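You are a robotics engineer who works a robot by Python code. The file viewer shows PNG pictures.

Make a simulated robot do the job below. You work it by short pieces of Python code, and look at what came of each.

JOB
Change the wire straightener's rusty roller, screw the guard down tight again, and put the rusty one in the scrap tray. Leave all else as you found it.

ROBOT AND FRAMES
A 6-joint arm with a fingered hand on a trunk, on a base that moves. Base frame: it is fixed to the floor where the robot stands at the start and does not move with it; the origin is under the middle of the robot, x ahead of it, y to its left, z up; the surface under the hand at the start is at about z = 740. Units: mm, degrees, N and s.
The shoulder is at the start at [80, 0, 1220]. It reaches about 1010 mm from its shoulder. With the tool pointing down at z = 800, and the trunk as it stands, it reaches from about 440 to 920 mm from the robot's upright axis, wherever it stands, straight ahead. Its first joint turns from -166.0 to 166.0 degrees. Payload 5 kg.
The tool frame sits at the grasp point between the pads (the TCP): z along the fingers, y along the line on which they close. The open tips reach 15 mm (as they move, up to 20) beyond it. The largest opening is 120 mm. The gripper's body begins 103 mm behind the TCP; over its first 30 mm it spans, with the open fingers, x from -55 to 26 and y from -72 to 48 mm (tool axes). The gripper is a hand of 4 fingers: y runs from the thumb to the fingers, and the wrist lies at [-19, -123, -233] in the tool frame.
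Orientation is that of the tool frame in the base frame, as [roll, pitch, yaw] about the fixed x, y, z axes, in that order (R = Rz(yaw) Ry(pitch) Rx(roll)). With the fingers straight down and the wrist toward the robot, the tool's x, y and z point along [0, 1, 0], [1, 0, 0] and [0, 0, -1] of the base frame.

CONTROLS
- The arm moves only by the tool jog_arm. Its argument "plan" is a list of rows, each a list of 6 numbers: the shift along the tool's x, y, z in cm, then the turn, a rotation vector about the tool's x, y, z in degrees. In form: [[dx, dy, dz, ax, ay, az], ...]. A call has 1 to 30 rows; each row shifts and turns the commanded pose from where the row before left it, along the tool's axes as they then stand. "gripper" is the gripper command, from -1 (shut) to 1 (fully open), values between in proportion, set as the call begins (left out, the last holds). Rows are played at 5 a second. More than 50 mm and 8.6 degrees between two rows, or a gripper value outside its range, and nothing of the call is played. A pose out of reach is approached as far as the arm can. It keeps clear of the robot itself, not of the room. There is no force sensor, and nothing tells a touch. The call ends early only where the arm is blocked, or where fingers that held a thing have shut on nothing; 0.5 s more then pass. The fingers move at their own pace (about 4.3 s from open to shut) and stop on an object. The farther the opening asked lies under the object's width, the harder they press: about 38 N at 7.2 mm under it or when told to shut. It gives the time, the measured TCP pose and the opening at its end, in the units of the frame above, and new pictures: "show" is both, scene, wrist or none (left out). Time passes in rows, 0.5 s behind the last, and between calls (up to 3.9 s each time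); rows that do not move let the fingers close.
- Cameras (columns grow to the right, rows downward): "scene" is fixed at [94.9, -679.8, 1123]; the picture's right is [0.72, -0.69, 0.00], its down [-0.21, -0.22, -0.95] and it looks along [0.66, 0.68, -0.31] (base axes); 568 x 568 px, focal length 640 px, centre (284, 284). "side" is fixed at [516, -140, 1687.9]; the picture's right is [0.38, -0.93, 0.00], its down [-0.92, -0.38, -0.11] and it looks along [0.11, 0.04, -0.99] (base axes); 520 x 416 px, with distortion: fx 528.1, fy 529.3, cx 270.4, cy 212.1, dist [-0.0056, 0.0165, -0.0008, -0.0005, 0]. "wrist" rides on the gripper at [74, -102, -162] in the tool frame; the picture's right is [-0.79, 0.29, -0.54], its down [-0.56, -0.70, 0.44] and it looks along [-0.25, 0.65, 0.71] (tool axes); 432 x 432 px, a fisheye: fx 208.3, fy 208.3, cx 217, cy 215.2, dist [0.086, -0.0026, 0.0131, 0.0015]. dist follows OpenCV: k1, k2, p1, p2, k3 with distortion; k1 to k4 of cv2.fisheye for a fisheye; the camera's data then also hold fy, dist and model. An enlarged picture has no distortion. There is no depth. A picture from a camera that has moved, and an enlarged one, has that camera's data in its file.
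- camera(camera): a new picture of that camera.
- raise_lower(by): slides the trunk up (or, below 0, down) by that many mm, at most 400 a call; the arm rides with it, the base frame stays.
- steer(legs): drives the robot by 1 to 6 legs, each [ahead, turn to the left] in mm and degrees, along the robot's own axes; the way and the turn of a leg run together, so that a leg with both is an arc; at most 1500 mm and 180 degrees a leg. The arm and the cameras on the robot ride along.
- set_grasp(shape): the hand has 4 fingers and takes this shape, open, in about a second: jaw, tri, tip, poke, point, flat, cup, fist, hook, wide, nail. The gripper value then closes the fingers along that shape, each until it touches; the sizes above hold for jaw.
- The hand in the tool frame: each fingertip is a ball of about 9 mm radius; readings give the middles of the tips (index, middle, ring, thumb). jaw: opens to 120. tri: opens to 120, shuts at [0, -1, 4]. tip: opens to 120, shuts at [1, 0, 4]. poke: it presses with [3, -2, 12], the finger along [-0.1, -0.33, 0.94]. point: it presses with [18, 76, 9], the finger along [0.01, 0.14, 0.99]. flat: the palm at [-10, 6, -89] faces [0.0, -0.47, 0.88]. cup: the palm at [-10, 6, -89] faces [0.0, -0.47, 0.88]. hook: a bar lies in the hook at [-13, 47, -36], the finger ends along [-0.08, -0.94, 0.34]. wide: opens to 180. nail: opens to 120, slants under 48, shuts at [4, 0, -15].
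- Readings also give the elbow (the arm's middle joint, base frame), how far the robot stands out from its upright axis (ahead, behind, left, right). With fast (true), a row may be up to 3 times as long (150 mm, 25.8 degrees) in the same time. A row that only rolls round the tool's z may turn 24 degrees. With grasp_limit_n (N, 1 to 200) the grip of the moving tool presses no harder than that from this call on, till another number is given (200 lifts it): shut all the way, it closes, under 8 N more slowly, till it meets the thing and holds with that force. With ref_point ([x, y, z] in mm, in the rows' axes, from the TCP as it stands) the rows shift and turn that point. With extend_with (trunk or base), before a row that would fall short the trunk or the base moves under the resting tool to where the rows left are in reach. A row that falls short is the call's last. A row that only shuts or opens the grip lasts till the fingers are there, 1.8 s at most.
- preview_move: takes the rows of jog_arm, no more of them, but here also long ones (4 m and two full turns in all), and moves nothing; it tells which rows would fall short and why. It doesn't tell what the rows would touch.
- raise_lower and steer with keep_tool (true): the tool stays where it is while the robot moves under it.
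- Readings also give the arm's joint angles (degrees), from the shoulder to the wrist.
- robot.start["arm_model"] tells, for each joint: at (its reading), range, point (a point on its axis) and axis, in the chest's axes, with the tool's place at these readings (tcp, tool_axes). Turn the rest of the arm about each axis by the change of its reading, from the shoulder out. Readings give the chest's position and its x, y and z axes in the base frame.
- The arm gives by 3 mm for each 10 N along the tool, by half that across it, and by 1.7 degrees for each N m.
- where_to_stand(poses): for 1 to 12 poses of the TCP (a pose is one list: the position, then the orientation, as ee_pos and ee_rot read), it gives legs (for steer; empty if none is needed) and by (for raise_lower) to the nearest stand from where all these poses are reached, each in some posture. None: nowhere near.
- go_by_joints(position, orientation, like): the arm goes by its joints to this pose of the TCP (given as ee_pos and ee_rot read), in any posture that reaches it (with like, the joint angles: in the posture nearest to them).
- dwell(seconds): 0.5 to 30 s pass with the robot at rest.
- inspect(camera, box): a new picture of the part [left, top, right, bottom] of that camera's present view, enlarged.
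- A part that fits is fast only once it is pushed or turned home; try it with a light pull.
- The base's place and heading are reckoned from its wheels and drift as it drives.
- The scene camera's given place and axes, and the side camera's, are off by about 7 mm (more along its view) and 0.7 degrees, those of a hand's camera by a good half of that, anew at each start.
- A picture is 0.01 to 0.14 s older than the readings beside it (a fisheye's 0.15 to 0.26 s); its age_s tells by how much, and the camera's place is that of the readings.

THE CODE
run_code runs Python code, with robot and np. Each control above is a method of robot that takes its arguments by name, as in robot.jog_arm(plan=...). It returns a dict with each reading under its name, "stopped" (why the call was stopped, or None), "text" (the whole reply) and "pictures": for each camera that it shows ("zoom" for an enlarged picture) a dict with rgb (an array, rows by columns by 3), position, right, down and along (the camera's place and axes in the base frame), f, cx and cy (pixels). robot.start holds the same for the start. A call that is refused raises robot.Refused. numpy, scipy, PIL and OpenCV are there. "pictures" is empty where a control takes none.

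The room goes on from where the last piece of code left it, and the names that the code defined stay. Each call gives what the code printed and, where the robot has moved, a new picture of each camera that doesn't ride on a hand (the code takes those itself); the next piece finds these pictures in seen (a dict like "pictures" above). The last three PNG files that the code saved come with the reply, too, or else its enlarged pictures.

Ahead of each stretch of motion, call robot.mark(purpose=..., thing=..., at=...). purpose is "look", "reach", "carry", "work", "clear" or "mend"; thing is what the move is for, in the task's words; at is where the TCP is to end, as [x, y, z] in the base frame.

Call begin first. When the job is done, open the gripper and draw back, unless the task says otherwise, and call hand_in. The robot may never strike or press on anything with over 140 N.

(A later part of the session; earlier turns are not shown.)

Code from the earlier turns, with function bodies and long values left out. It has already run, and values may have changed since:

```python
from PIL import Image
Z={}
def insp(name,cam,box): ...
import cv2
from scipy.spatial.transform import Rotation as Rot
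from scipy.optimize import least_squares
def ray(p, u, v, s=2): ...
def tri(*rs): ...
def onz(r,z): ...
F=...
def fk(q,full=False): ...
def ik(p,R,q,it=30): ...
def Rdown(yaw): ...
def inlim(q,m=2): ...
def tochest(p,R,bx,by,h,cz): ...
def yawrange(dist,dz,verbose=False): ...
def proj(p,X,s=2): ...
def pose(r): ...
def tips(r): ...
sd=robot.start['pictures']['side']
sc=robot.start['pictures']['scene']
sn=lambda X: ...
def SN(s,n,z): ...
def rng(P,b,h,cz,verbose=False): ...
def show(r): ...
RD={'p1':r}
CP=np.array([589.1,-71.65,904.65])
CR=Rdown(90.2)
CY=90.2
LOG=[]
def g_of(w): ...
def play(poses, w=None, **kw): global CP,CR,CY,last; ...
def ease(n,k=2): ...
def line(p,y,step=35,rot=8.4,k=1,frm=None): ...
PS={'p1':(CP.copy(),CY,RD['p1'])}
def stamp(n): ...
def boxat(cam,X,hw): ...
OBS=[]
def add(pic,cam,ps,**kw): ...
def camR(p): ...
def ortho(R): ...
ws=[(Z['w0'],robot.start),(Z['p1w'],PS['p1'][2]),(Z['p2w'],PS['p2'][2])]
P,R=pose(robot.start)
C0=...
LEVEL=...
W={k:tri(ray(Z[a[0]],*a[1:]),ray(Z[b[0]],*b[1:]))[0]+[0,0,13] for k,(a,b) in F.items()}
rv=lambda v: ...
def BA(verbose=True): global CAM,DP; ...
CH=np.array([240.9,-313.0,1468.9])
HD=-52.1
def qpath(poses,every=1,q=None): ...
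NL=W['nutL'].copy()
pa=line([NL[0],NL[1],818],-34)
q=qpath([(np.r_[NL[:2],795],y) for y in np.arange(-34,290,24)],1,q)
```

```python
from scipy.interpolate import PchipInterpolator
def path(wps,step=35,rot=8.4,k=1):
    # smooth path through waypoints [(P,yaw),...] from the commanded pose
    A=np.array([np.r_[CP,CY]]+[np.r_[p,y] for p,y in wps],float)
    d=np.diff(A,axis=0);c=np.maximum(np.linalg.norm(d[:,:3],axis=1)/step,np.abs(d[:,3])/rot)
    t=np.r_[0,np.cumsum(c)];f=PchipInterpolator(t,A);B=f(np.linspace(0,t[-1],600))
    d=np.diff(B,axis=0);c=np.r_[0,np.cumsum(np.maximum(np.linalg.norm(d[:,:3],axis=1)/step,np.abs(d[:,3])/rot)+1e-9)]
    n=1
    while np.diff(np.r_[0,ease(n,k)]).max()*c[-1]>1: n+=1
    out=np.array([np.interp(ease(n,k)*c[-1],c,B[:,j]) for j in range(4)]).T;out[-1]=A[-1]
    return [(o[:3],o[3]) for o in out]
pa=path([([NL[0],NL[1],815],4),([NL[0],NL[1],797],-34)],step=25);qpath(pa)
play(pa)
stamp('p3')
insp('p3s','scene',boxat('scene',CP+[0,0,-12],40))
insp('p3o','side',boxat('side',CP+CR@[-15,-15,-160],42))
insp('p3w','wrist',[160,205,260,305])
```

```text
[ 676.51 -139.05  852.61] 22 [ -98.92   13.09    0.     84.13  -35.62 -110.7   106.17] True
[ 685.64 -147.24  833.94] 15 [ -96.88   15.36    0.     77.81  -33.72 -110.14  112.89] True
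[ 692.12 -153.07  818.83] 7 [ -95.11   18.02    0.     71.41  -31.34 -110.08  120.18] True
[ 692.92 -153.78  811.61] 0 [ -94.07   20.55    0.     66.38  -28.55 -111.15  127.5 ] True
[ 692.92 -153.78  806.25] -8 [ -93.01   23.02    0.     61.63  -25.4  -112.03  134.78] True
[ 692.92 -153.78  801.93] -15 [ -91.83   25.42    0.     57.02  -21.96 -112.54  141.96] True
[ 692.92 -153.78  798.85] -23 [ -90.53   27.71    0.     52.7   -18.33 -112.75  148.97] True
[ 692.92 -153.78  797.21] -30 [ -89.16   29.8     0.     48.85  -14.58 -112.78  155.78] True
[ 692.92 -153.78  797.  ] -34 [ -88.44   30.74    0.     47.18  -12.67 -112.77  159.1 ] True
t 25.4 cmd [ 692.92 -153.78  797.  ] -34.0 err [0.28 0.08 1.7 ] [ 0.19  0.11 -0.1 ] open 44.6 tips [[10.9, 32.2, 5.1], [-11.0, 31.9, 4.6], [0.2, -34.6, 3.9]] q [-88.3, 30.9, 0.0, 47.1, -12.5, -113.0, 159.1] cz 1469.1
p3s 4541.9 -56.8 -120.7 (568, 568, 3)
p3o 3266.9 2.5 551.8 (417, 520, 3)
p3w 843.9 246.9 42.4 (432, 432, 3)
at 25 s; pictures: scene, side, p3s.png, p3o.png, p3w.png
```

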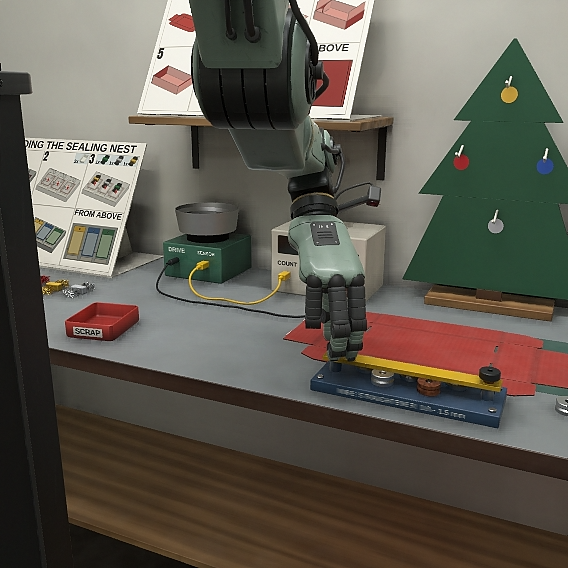

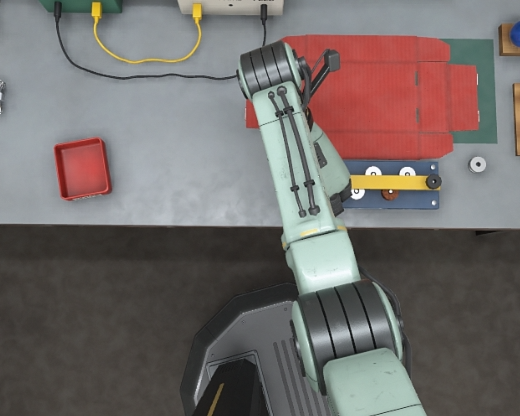

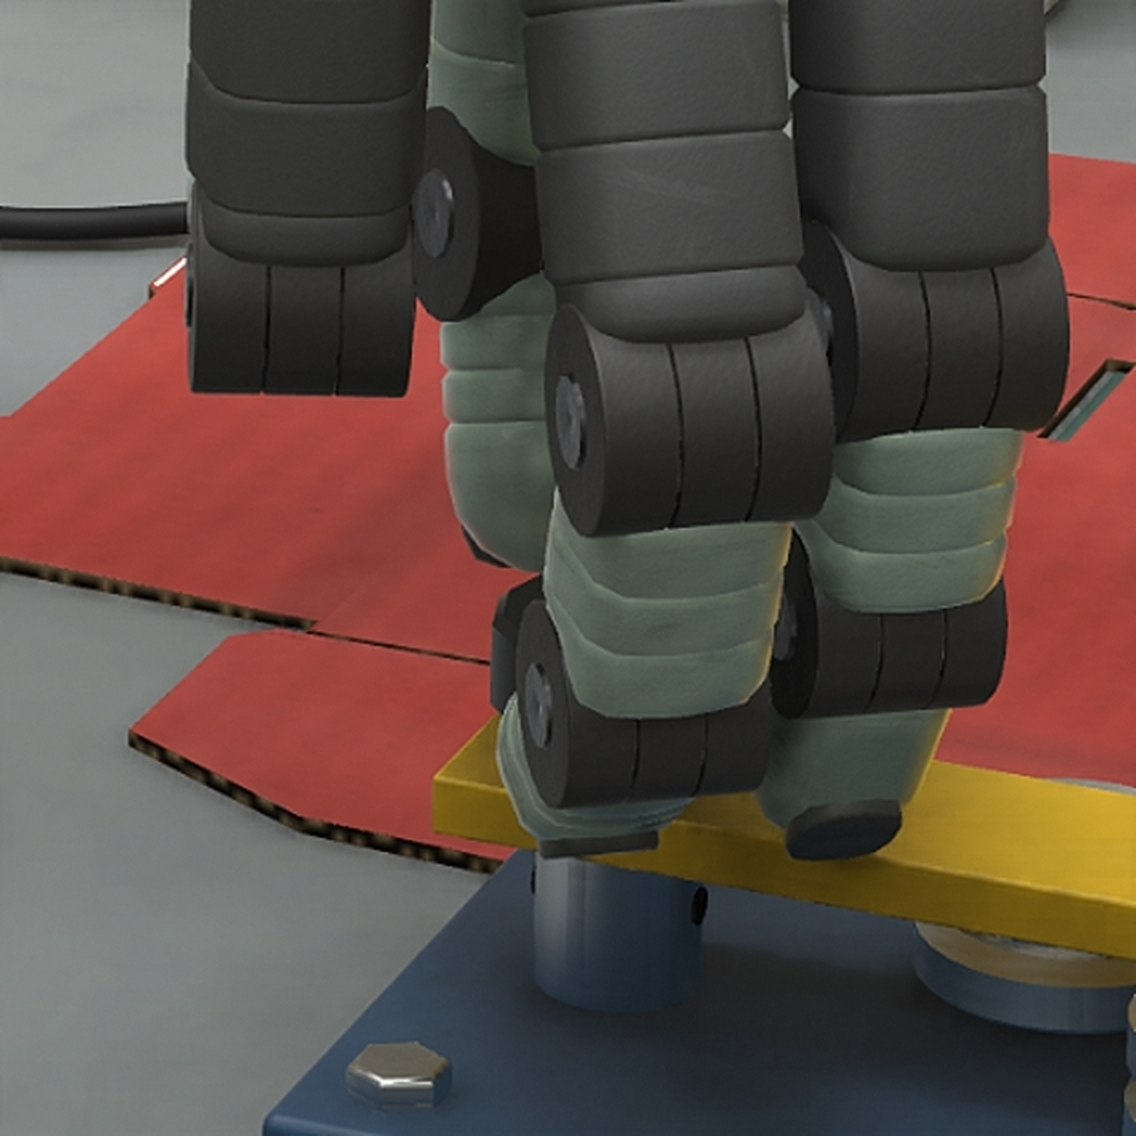

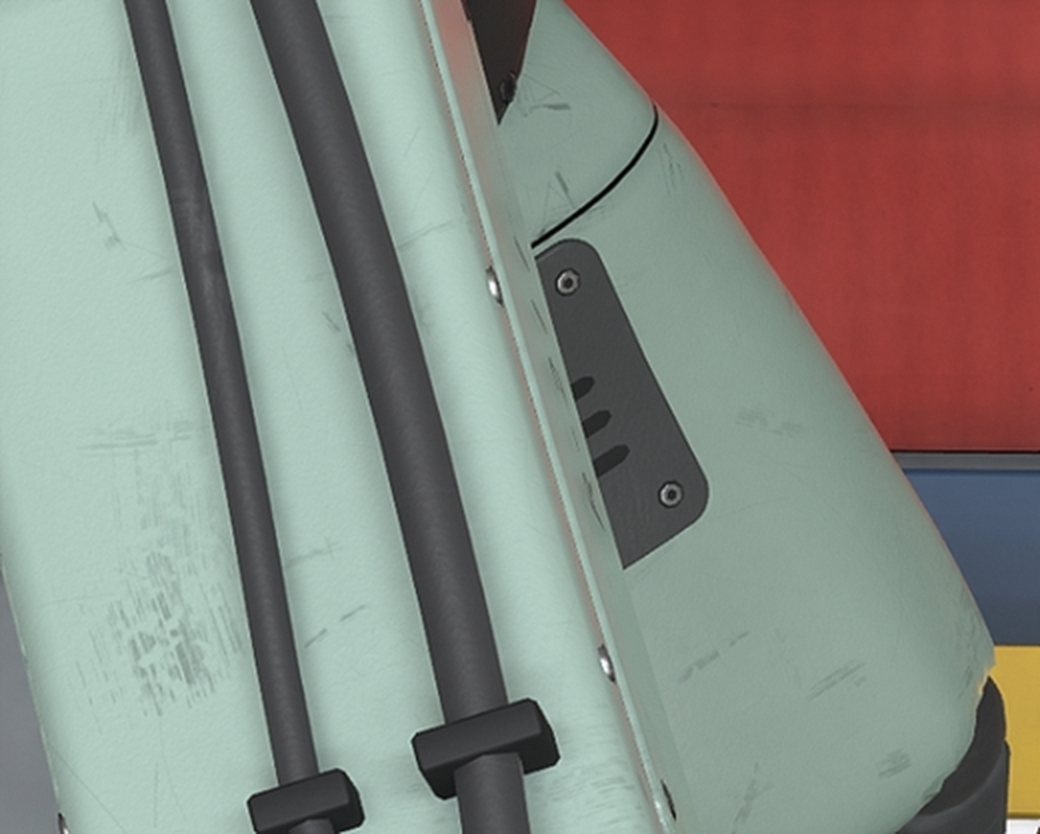

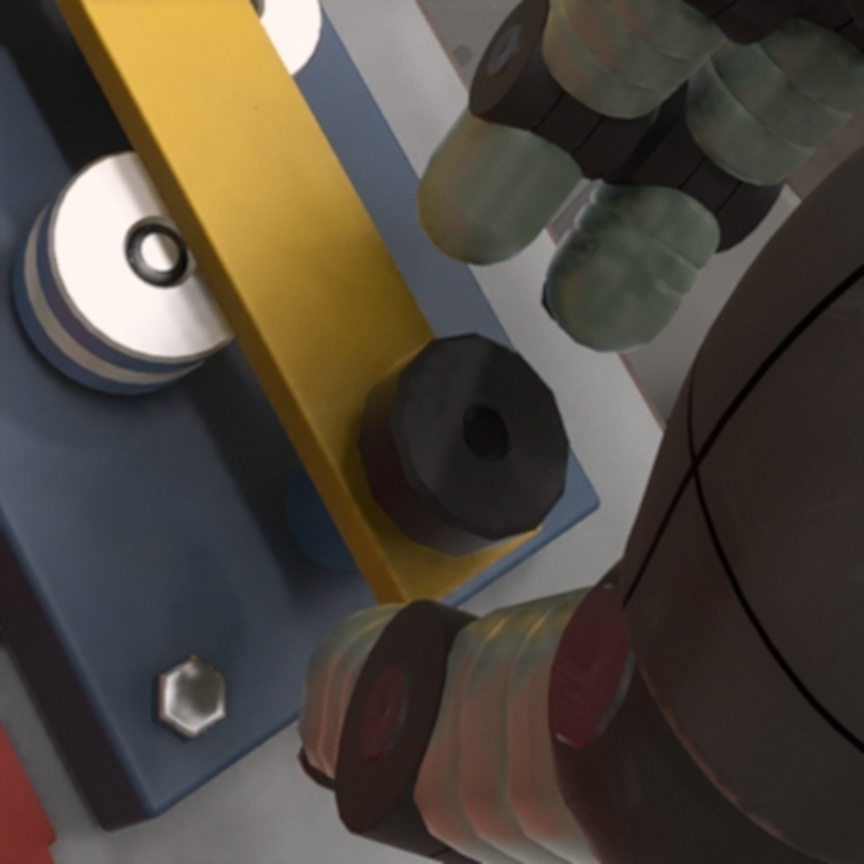

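```python
add('p3w','wrist','p3',nutL=(486,432),boltBL=(193,695),gFL=(543,527),rBL=(157,252),T0=(481,202),T1=(610,287))
add('p3o','side','p3',HA=(671,495),HC=(567,282))
add('p3s','scene','p3',T3=(545,472))
BA()
insp('p3s2','scene',[290,200,360,270])
```

```text
res p1w gFL [-0.14 -0.57]
  res p1w T1 [-0.8  -1.03]
  res p2w T1 [-0.43  0.28]
  res p2s T3 [-1.16  0.12]
  res p3w T0 [ 0.46 -0.64]
cost 22.5908873135063
[[-7.81 -6.13  4.15  0.21 -0.8   0.47]
 [-0.52  6.08 -2.43 -0.5   0.01  0.82]
 [ 2.32  0.44 -1.73  0.39 -0.36 -0.27]]
p1 [ 0.05 -0.01  0.48  0.07 -0.08 -0.06]
p2 [-0.29 -0.29 -0.62  0.07  0.13 -0.  ]
p3 [0.28 0.3  0.09 0.06 0.02 0.  ]
HA [  -5.12   -0.9  -145.45] +- [0.77 0.5  5.71]
HB [ -28.99   -0.83 -144.83] +- [0.66 0.54 6.19]
HC [  -5.35  -25.54 -164.52] +- [0.86 0.64 6.08]
HD [ -29.15  -25.36 -163.8 ] +- [0.73 0.64 6.54]
boltBL [ 718.18 -132.76  758.3 ] +- [0.52 0.49 0.63]
boltFL [ 658.98 -157.49  758.31] +- [0.44 0.44 0.61]
boltFR [ 743.65 -360.97  758.32] +- [1.06 1.06 0.63]
gBL [ 697.69 -136.01  778.27] +- [0.48 0.47 0.59]
gBR [ 786.16 -348.86  778.32] +- [1.1  1.11 0.59]
gFL [ 675.46 -145.39  778.3 ] +- [0.44 0.43 0.57]
gFR [ 764.28 -357.79  778.3 ] +- [1.1  1.1  0.59]
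nutL [ 692.58 -154.29  793.49] +- [0.43 0.42 0.52]
nutR [ 769.55 -339.36  793.54] +- [1.01 1.03 0.54]
rBL [ 721.93 -185.62  771.43] +- [0.51 0.52 0.6 ]
rBM [ 744.86 -241.15  771.44] +- [0.66 0.69 0.62]
roll [ 705.57 -224.8   771.35] +- [0.57 0.57 0.58]
rust [ 728.69 -280.45  771.44] +- [0.75 0.76 0.58]
p3s2 5190.8 -48.7 681.6 (568, 568, 3)
at 25 s; pictures: p3s2.png
```

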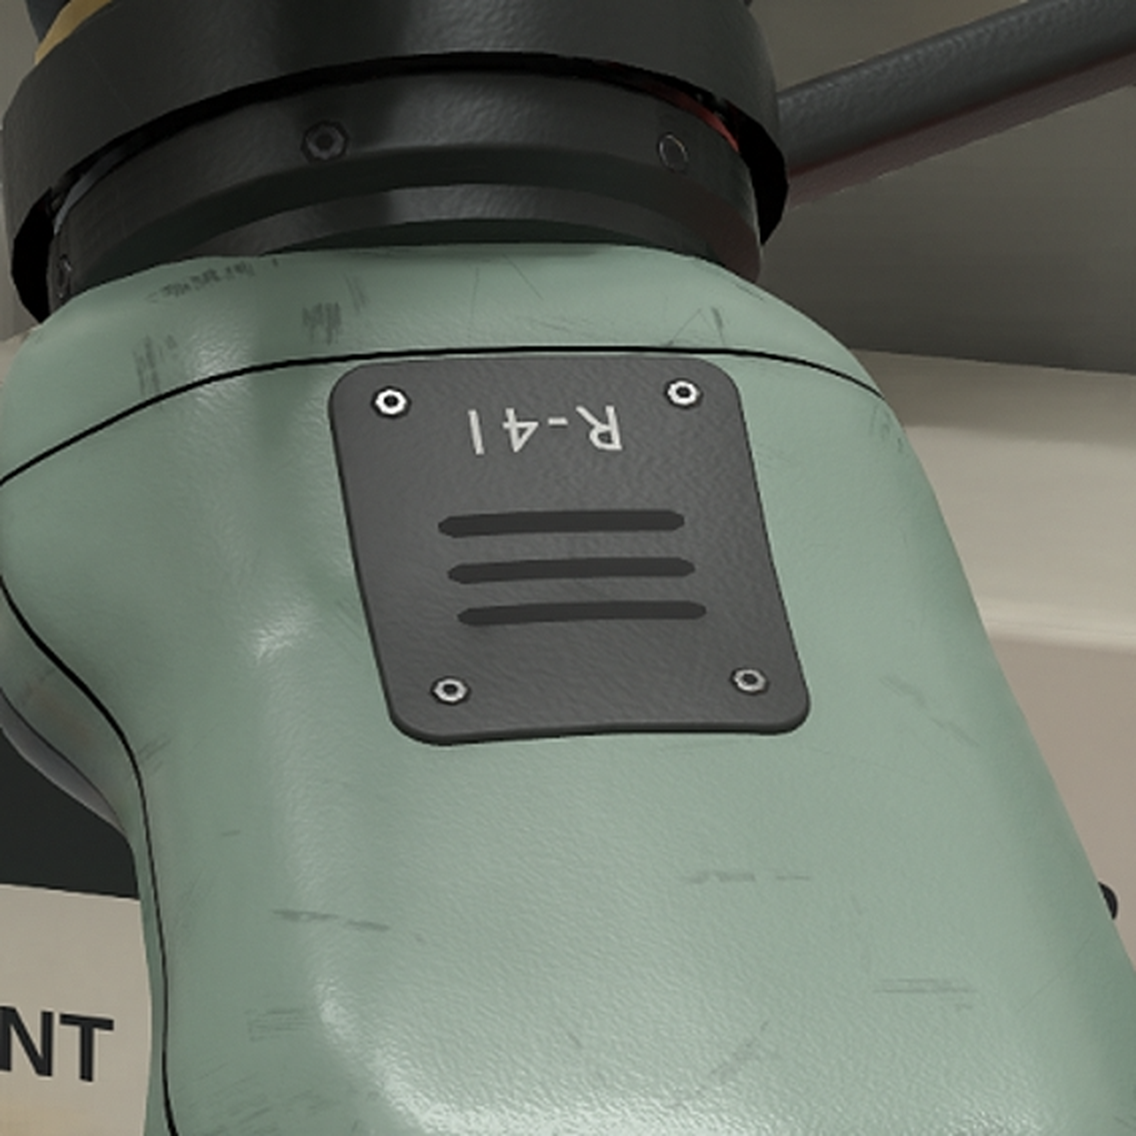

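```python
add('p3s2','scene','p3',HA=(749,680),HB=(450,690),HC=(683,393),HD=(390,402))
BA()
NL=W['nutL'].copy()
G=np.r_[NL[:2]-0.5*(DP['p3'][0]-PS['p3'][0])[:2],794.8]
play([(G,CY)],w=34)
r=play([(G,CY)],w=0)
stamp('p4')
insp('p4w','wrist',[160,205,260,305])
```

```text
res p1w gFL [-0.15 -0.57]
  res p1w T1 [-0.84 -1.03]
  res p2s T3 [-1.06  0.1 ]
  res p3w T0 [ 0.47 -0.62]
cost 24.298244597373397
[[-7.03 -7.45  3.51  0.28 -0.8   0.55]
 [-4.71  6.93 -3.7  -0.54 -0.26  0.75]
 [ 2.4   0.35 -1.85  0.37 -0.32 -0.21]]
p1 [ 0.05  0.03  0.44  0.06 -0.09 -0.05]
p2 [-0.33 -0.47 -0.64  0.18  0.15  0.  ]
p3 [ 0.34  0.43  0.14 -0.01  0.08 -0.02]
HA [  -4.21   -1.14 -137.47] +- [0.41 0.4  0.6 ]
HB [ -28.44   -1.19 -137.41] +- [0.4  0.4  0.62]
HC [  -4.23  -26.08 -155.52] +- [0.48 0.44 0.64]
HD [ -28.46  -25.97 -155.44] +- [0.46 0.44 0.65]
boltBL [ 718.3  -132.76  758.2 ] +- [0.52 0.5  0.62]
boltFL [ 659.02 -157.41  758.22] +- [0.44 0.45 0.6 ]
boltFR [ 743.55 -361.02  758.23] +- [1.04 1.06 0.62]
gBL [ 697.72 -135.98  778.21] +- [0.48 0.48 0.59]
gBR [ 786.   -348.94  778.27] +- [1.09 1.1  0.59]
gFL [ 675.47 -145.32  778.25] +- [0.44 0.44 0.56]
gFR [ 764.1  -357.86  778.24] +- [1.08 1.09 0.58]
nutL [ 692.54 -154.25  793.42] +- [0.43 0.43 0.51]
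nutR [ 769.33 -339.44  793.48] +- [0.99 1.02 0.53]
rBL [ 721.94 -185.62  771.34] +- [0.51 0.53 0.6 ]
rBM [ 744.84 -241.18  771.34] +- [0.66 0.69 0.61]
roll [ 705.54 -224.78  771.26] +- [0.57 0.58 0.58]
rust [ 728.61 -280.47  771.35] +- [0.74 0.77 0.58]
t 26.1 cmd [ 692.36 -154.47  794.8 ] -34.0 err [ 0.14 -0.03  0.4 ] [ 0.28  0.05 -0.  ] open 34.8 tips [[11.1, 22.1, 3.0], [-10.8, 23.0, 3.5], [0.4, -20.9, 2.4]] q [-88.3, 30.7, 0.0, 47.1, -12.5, -112.6, 159.0] cz 1469.1
t 27.8 cmd [ 692.36 -154.47  794.8 ] -34.0 err [-2.16 -0.63 -0.7 ] [0.17 0.25 0.  ] open 13.5 tips [[12.1, 13.1, 4.7], [-9.2, 13.7, 3.5], [0.5, -20.5, 3.1]] q [-88.4, 30.6, 0.0, 47.1, -12.5, -112.7, 159.0] cz 1469.1
p4w 843.9 246.9 42.4 (432, 432, 3)
at 28 s; pictures: scene, side, p4w.png
```

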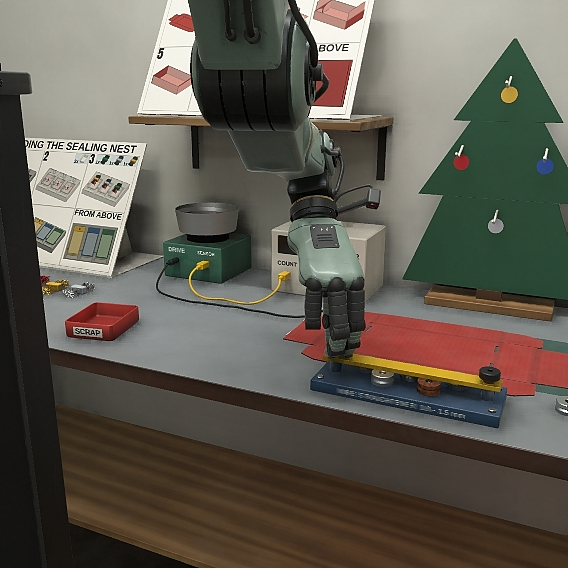

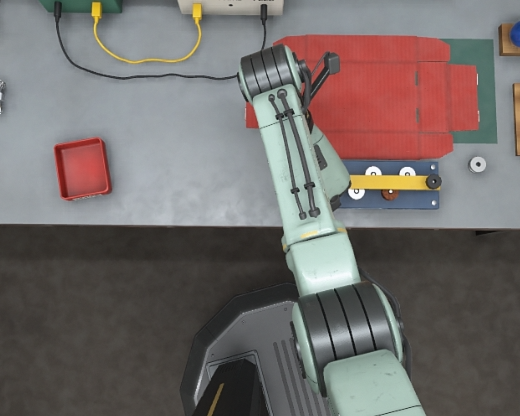

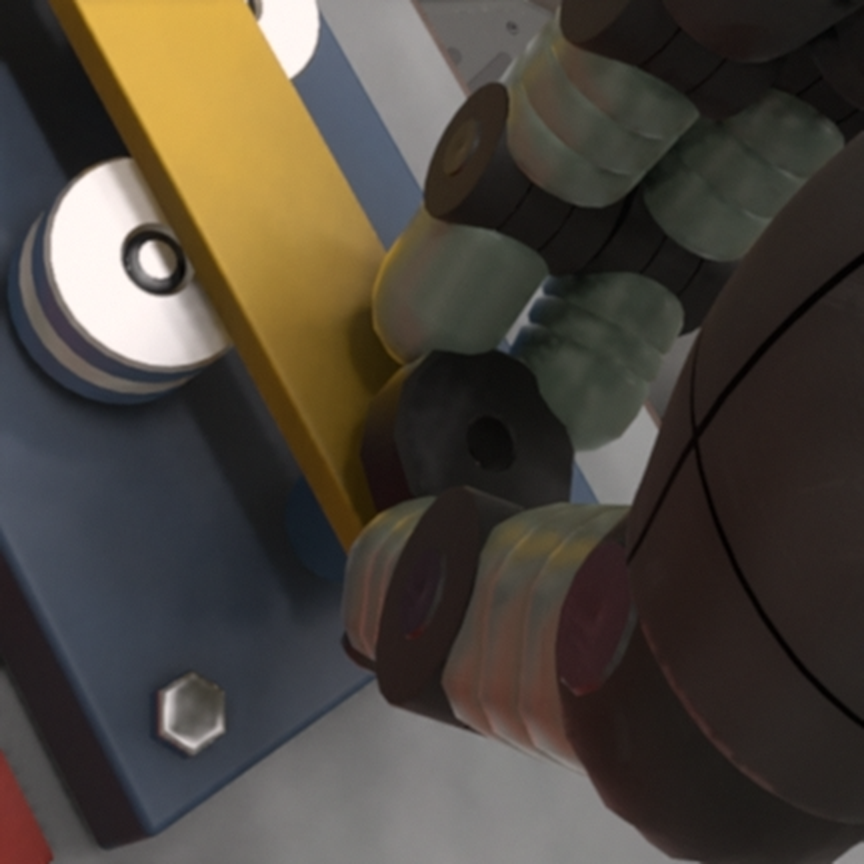

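```python
def spin(y,rate=23.9,k=2,**kw):
    return play(line(CP,y,rot=rate,k=k),**kw)
robot.mark(purpose='work',thing="guard's left thumb nut: unscrew",at=[float(v) for v in G])
r=spin(278)
stamp('p5')
insp('p5s','scene',[300,305,380,385])
insp('p5o','side',boxat('side',CP+CR@[-15,-15,-160],42))
insp('p5w','wrist',[160,205,260,305])
```

```text
t 32.5 cmd [ 692.36 -154.47  794.8 ] 278.0 err [1.24 5.57 1.2 ] [0.59 0.09 0.4 ] open 3.0 tips [[20.8, 11.2, 6.6], [-14.2, 6.2, 3.8], [-8.8, -13.4, 1.7]] q [-78.6, 35.2, 0.0, 39.3, 12.0, -109.5, -161.7] cz 1469.7
p5s 4541.9 -113.6 -149.1 (568, 568, 3)
p5o 3266.9 -40.9 607.2 (417, 520, 3)
p5w 843.9 246.9 42.4 (432, 432, 3)
at 33 s; pictures: scene, side, p5s.png, p5o.png, p5w.png
```

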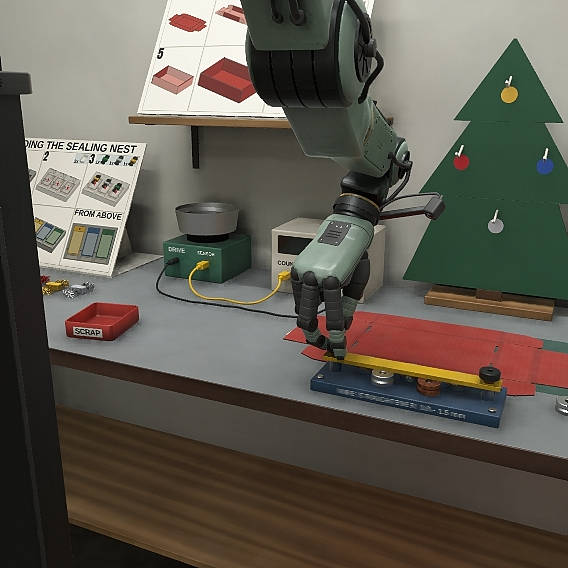

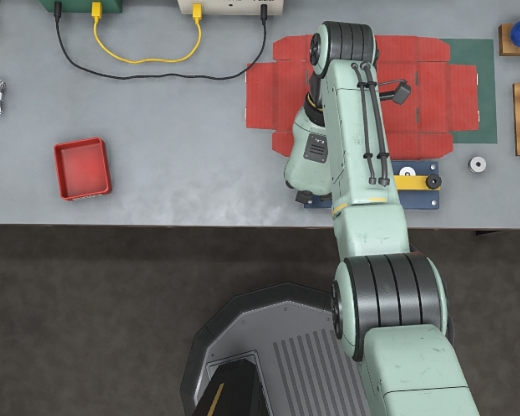

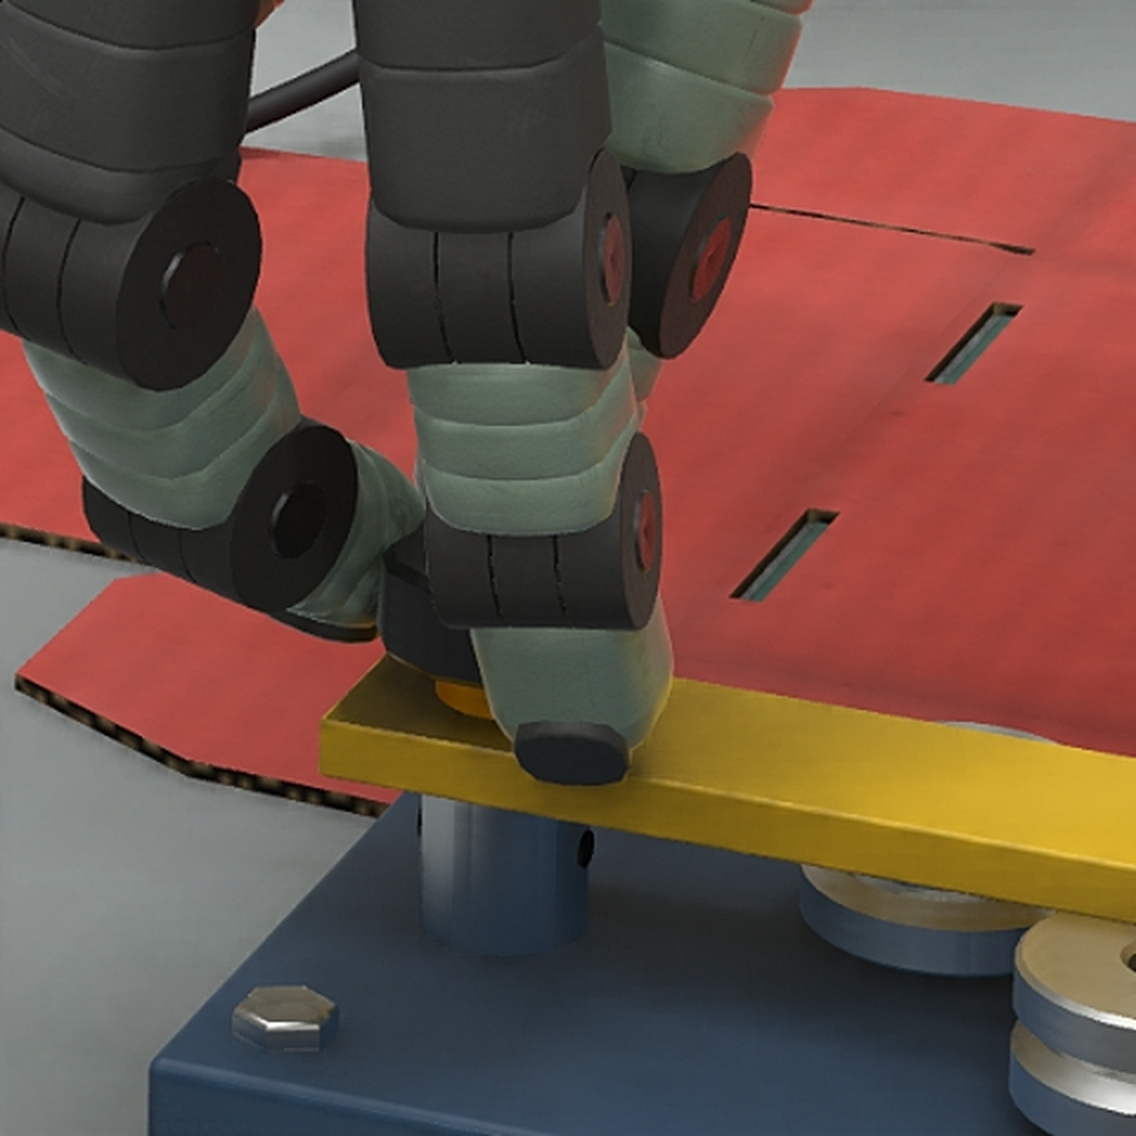

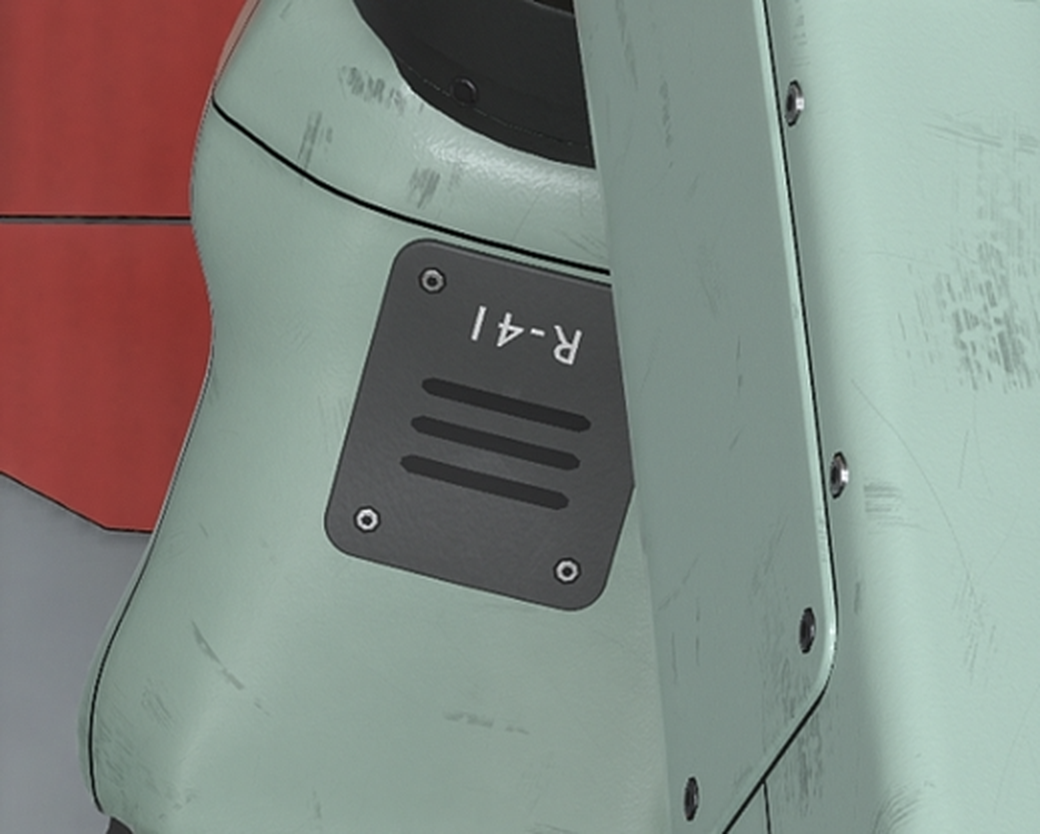

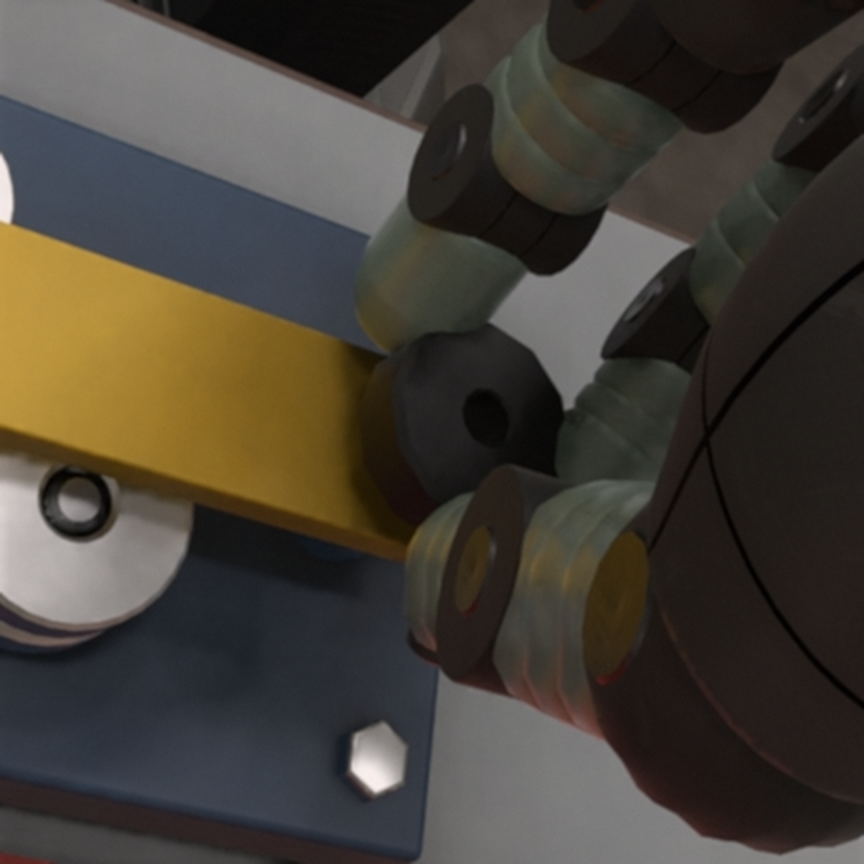

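```python
r=play([(G,CY)],w=36)
stamp('p6')
insp('p6s','scene',[300,325,380,405])
insp('p6o','side',boxat('side',CP+CR@[-15,-15,-160],42))
insp('p6w','wrist',[160,205,260,305])
```

```text
t 34.2 cmd [ 692.36 -154.47  794.8 ] 278.0 err [0.04 1.07 0.5 ] [0.3  0.04 0.1 ] open 39.3 tips [[11.9, 26.4, 4.8], [-11.4, 28.8, 4.3], [-0.1, -28.9, 3.5]] q [-78.4, 34.7, 0.0, 40.0, 11.8, -109.8, -161.4] cz 1468.6
p6s 4541.9 -113.6 -291.1 (568, 568, 3)
p6o 3266.9 -40.9 607.2 (417, 520, 3)
p6w 843.9 246.9 42.4 (432, 432, 3)
at 34 s; pictures: scene, side, p6s.png, p6o.png, p6w.png
```

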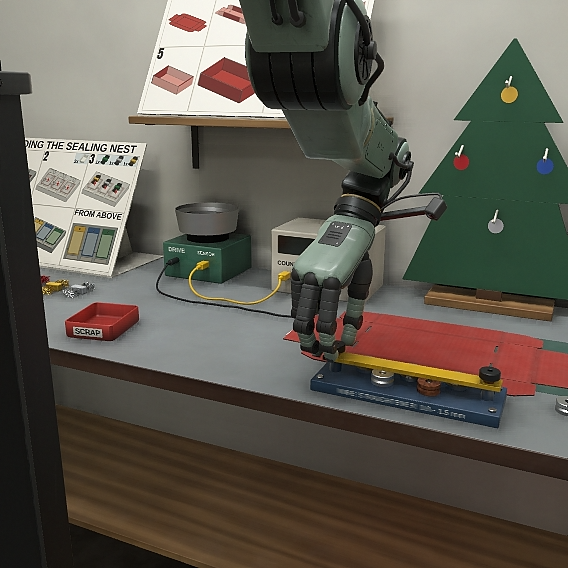

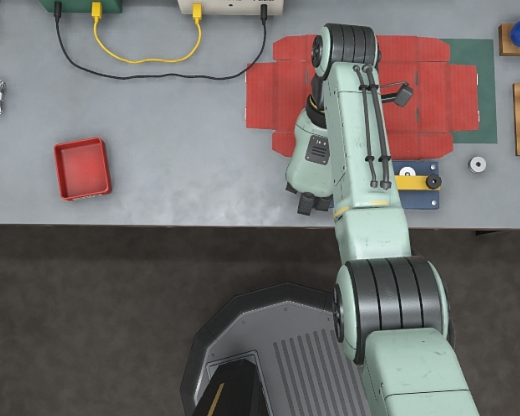

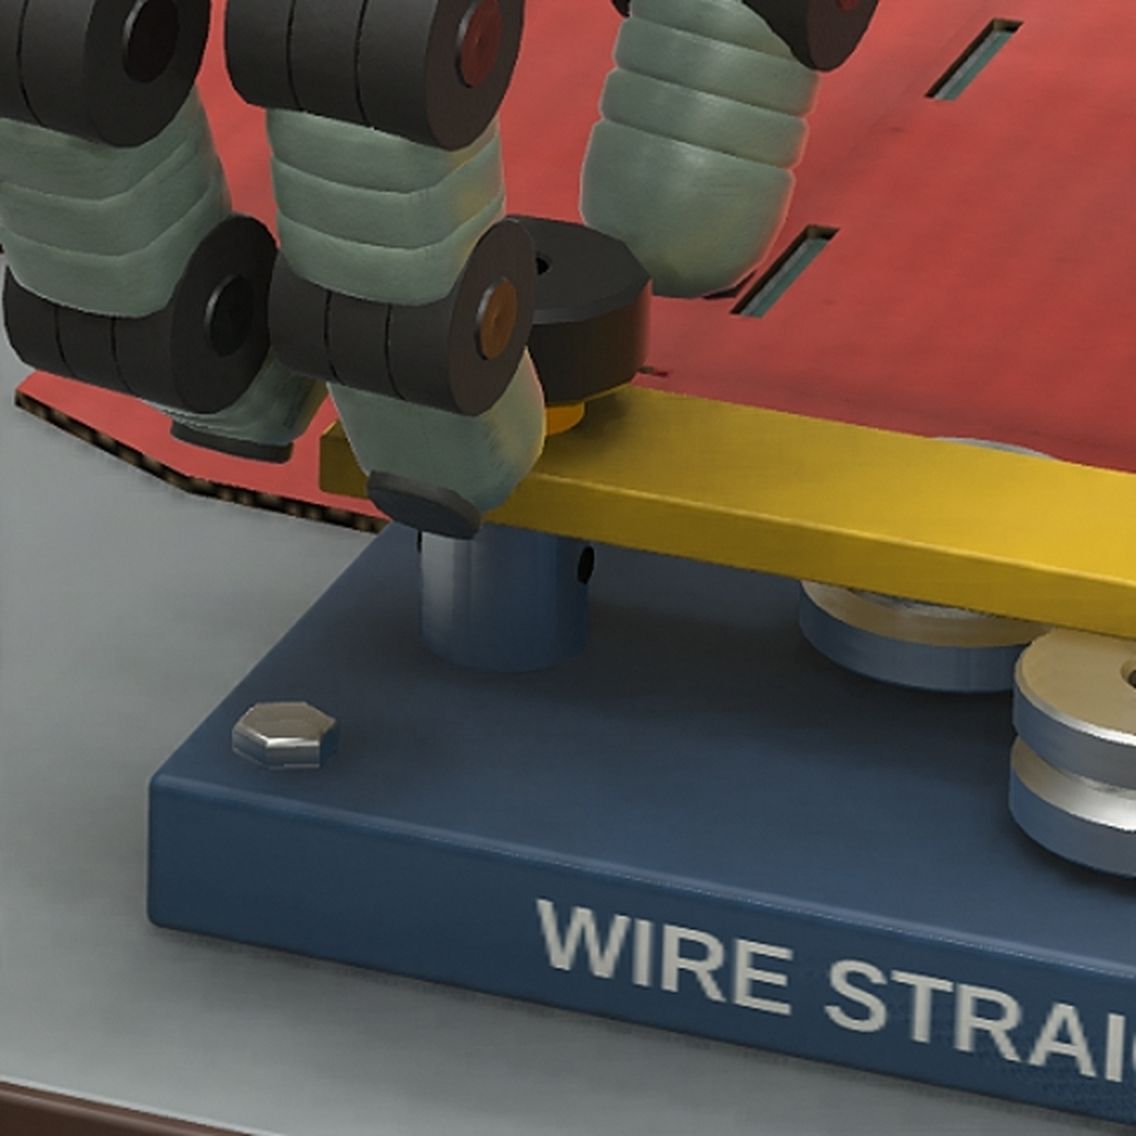

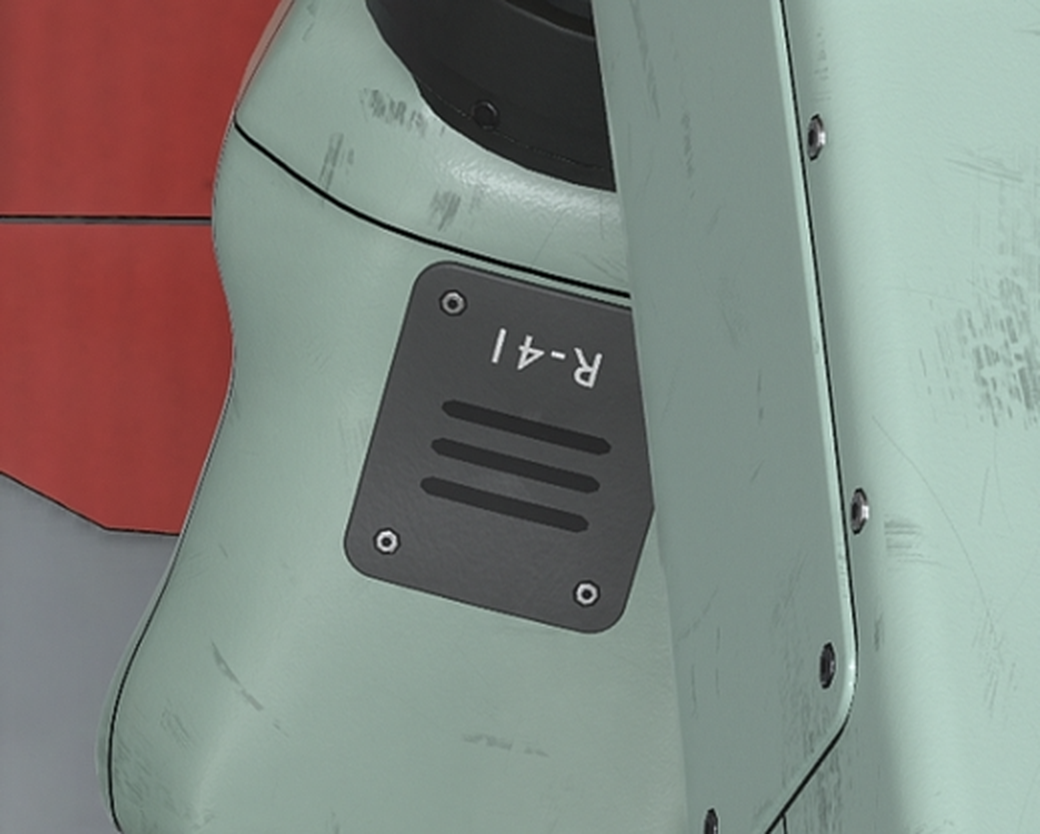

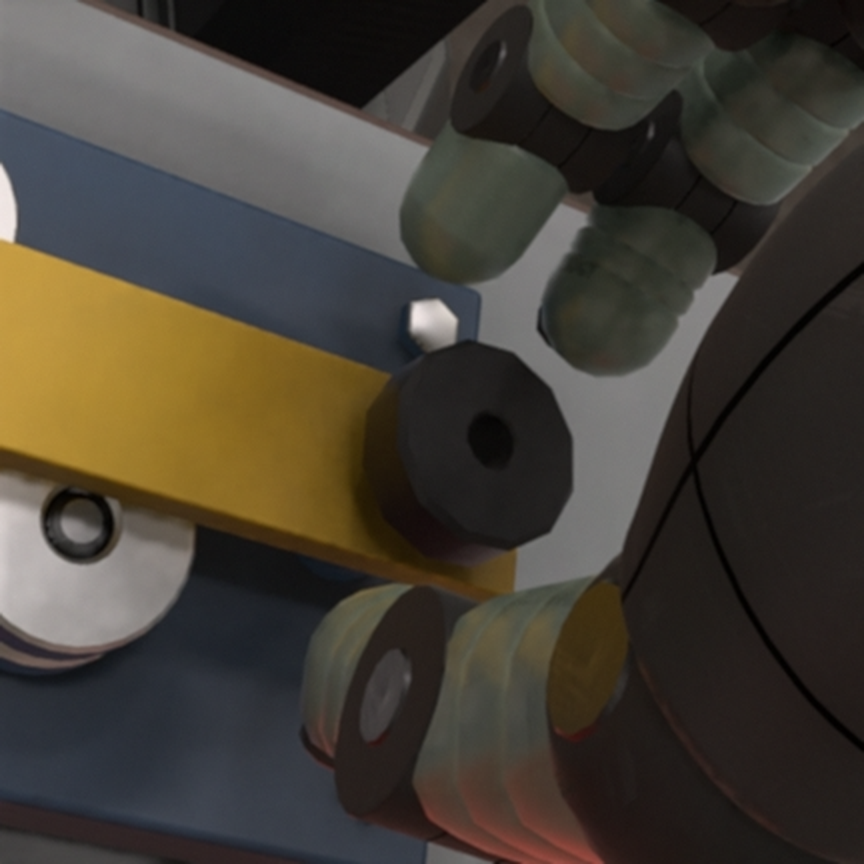

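```python
add('p6w','wrist','p6',boltFL=(434,324),rBL=(81,521),T0=(464,219),T1=(607,311))
add('p6o','side','p6',HA=(587,594),HB=(386,542),HD=(453,302))
add('p6s','scene','p6',T3=(685,195))
BA()
def crops(names,box,scale=5,out='a.png',gain=1.0):
    ims=[np.array(Image.fromarray(Z[n]['rgb']).crop(box).resize(((box[2]-box[0])*scale,(box[3]-box[1])*scale),Image.BICUBIC)) for n in names]
    im=np.hstack(ims).astype(float)
    Image.fromarray((255*(im/255)**(1/gain)).astype(np.uint8)).save(out)
crops(['scL','p6s'],(180,95,340,235),4,gain=1.6)
crops(['p3w','p4w','p5w','p6w'],(170,150,300,290),3,'b.png',gain=1.8)
```

```text
res p1w gFL [-0.15 -0.56]
  res p1w T1 [-0.9  -0.99]
  res p2w T1 [-0.53  0.32]
  res p2s T3 [-1.11  0.05]
  res p3w T0 [ 0.35 -0.59]
  res p6w T0 [0.2  0.87]
  res p6w T1 [ 0.4  -0.78]
  res p6s T3 [-0.54  0.16]
cost 29.601278522221886
[[-5.54 -8.36  2.79  0.31 -0.8   0.66]
 [-4.51  6.4  -4.5  -0.52 -0.26  0.8 ]
 [ 2.05  0.51 -1.79  0.37 -0.3  -0.26]]
p1 [-0.04 -0.02  0.26  0.07 -0.09 -0.06]
p2 [-0.21 -0.35 -0.88  0.18  0.17  0.  ]
p3 [ 0.58  0.47 -0.02  0.01  0.11 -0.02]
p6 [-0.21 -0.07  0.49 -0.05 -0.01 -0.02]
HA [  -4.38   -0.98 -137.35] +- [0.33 0.32 0.58]
HB [ -28.62   -0.95 -137.26] +- [0.32 0.32 0.59]
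HC [  -4.44  -25.89 -155.39] +- [0.39 0.37 0.61]
HD [ -28.67  -25.77 -155.31] +- [0.38 0.37 0.62]
boltBL [ 718.32 -132.74  758.04] +- [0.43 0.42 0.54]
boltFL [ 659.13 -157.43  758.04] +- [0.36 0.36 0.51]
boltFR [ 743.77 -360.8   758.05] +- [0.98 0.93 0.53]
gBL [ 697.76 -135.99  778.05] +- [0.41 0.41 0.51]
gBR [ 786.16 -348.69  778.1 ] +- [1.03 0.97 0.51]
gFL [ 675.52 -145.34  778.09] +- [0.38 0.36 0.49]
gFR [ 764.29 -357.64  778.08] +- [1.03 0.97 0.51]
nutL [ 692.59 -154.25  793.25] +- [0.36 0.35 0.44]
nutR [ 769.5  -339.23  793.3 ] +- [0.94 0.91 0.46]
rBL [ 722.01 -185.56  771.18] +- [0.44 0.44 0.51]
rBM [ 744.94 -241.06  771.17] +- [0.6  0.6  0.53]
roll [ 705.65 -224.71  771.09] +- [0.51 0.49 0.49]
rust [ 728.76 -280.34  771.18] +- [0.68 0.67 0.49]
at 34 s; pictures: a.png, b.png
```

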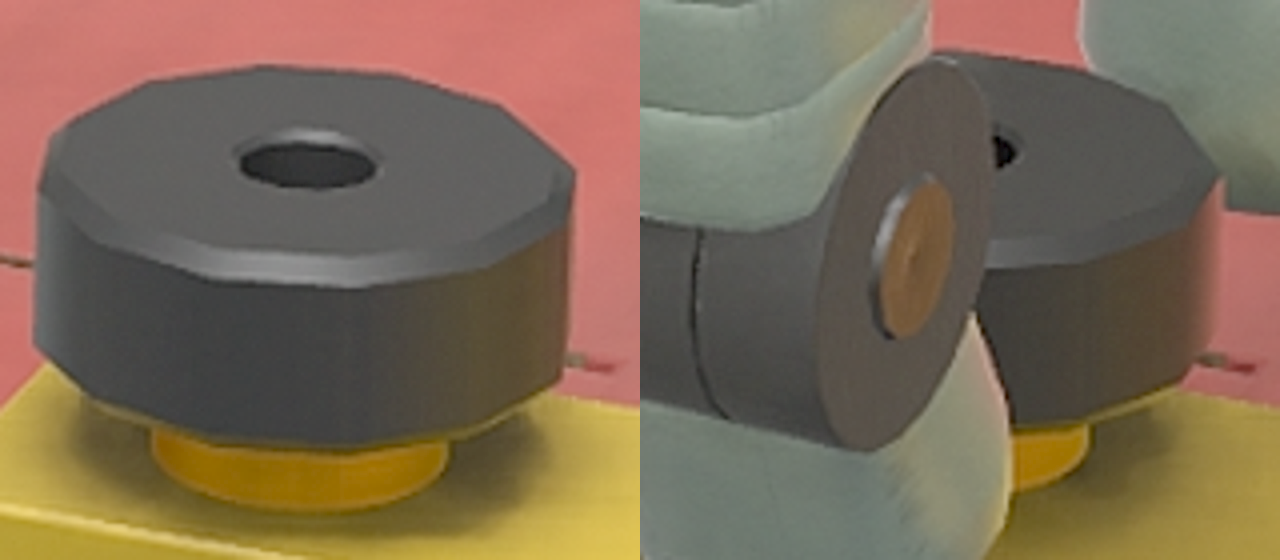

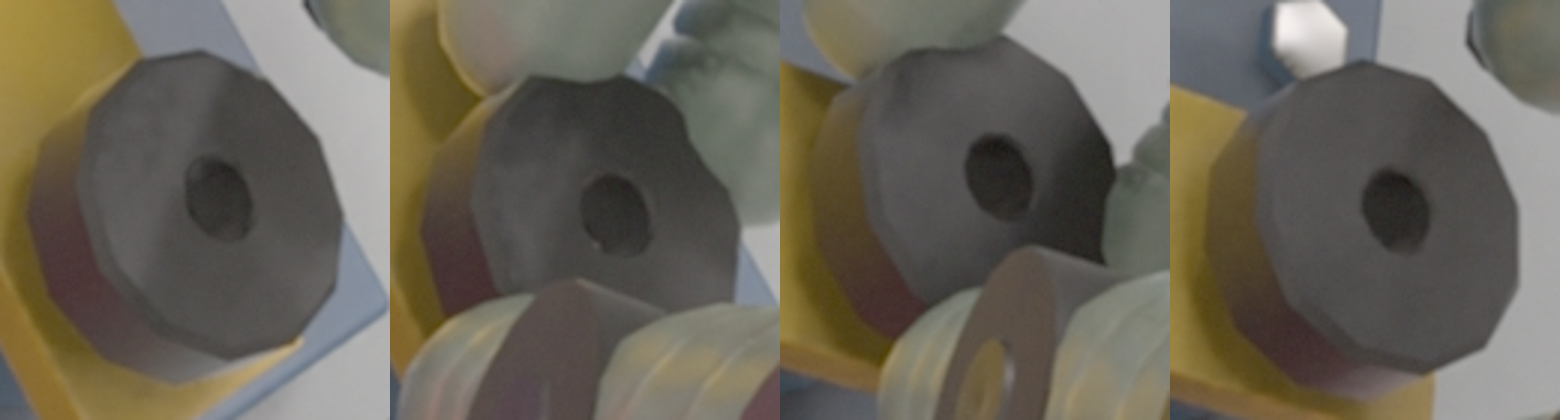

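```python
def back(y,z=None,w=34,xy=None):
    P=CP.copy()
    if z is not None: P[2]=z
    if xy is not None: P[:2]=xy
    ps=[(CP.copy(),CY)]
    sg=np.sign(y-CY)
    ps+=[(P,CY+sg*8)]+line(P,y,rot=23.9,k=1,frm=(P,CY+sg*8))
    return play(ps,w=w)
def stroke(y,dz=0,N=12):
    sg=np.sign(y-CY);P=CP.copy()
    ps=[(P,CY)]+line(P,y-sg*7,rot=23.9,k=1)+[(P+[0,0,dz],y)]
    return play(ps,w=0,grasp_limit_n=N)
NL=W['nutL'].copy()
back(-34,794.3,xy=NL[:2])
stroke(278,2.5)
stamp('p7')
insp('p7s','scene',[300,325,380,405])
insp('p7w','wrist',[160,205,260,305])
crops(['scL','p6s','p7s'],(180,75,340,235),3,gain=1.6)
```

```text
t 39.4 cmd [ 692.59 -154.25  794.3 ] -34.0 err [0.31 0.05 1.  ] [-0.17 -0.25 -0.2 ] open 34.0 tips [[10.6, 25.9, 4.1], [-11.6, 25.8, 4.3], [-0.1, -27.0, 3.0]] q [-88.5, 30.7, 0.0, 46.8, -12.8, -112.3, 159.5] cz 1468.6
t 45.0 cmd [ 692.59 -154.25  796.8 ] 278 err [ 0.01 -0.35 -1.6 ] [0.45 0.37 0.1 ] open 16.4 tips [[11.3, 15.3, 4.5], [-10.5, 17.4, 4.9], [0.5, -20.4, 2.8]] q [-78.1, 35.1, 0.0, 39.2, 12.0, -109.7, -161.9] cz 1468.5
p7s 4541.9 -113.6 -291.1 (568, 568, 3)
p7w 843.9 246.9 42.4 (432, 432, 3)
at 45 s; pictures: scene, side, p7s.png, p7w.png, a.png
```

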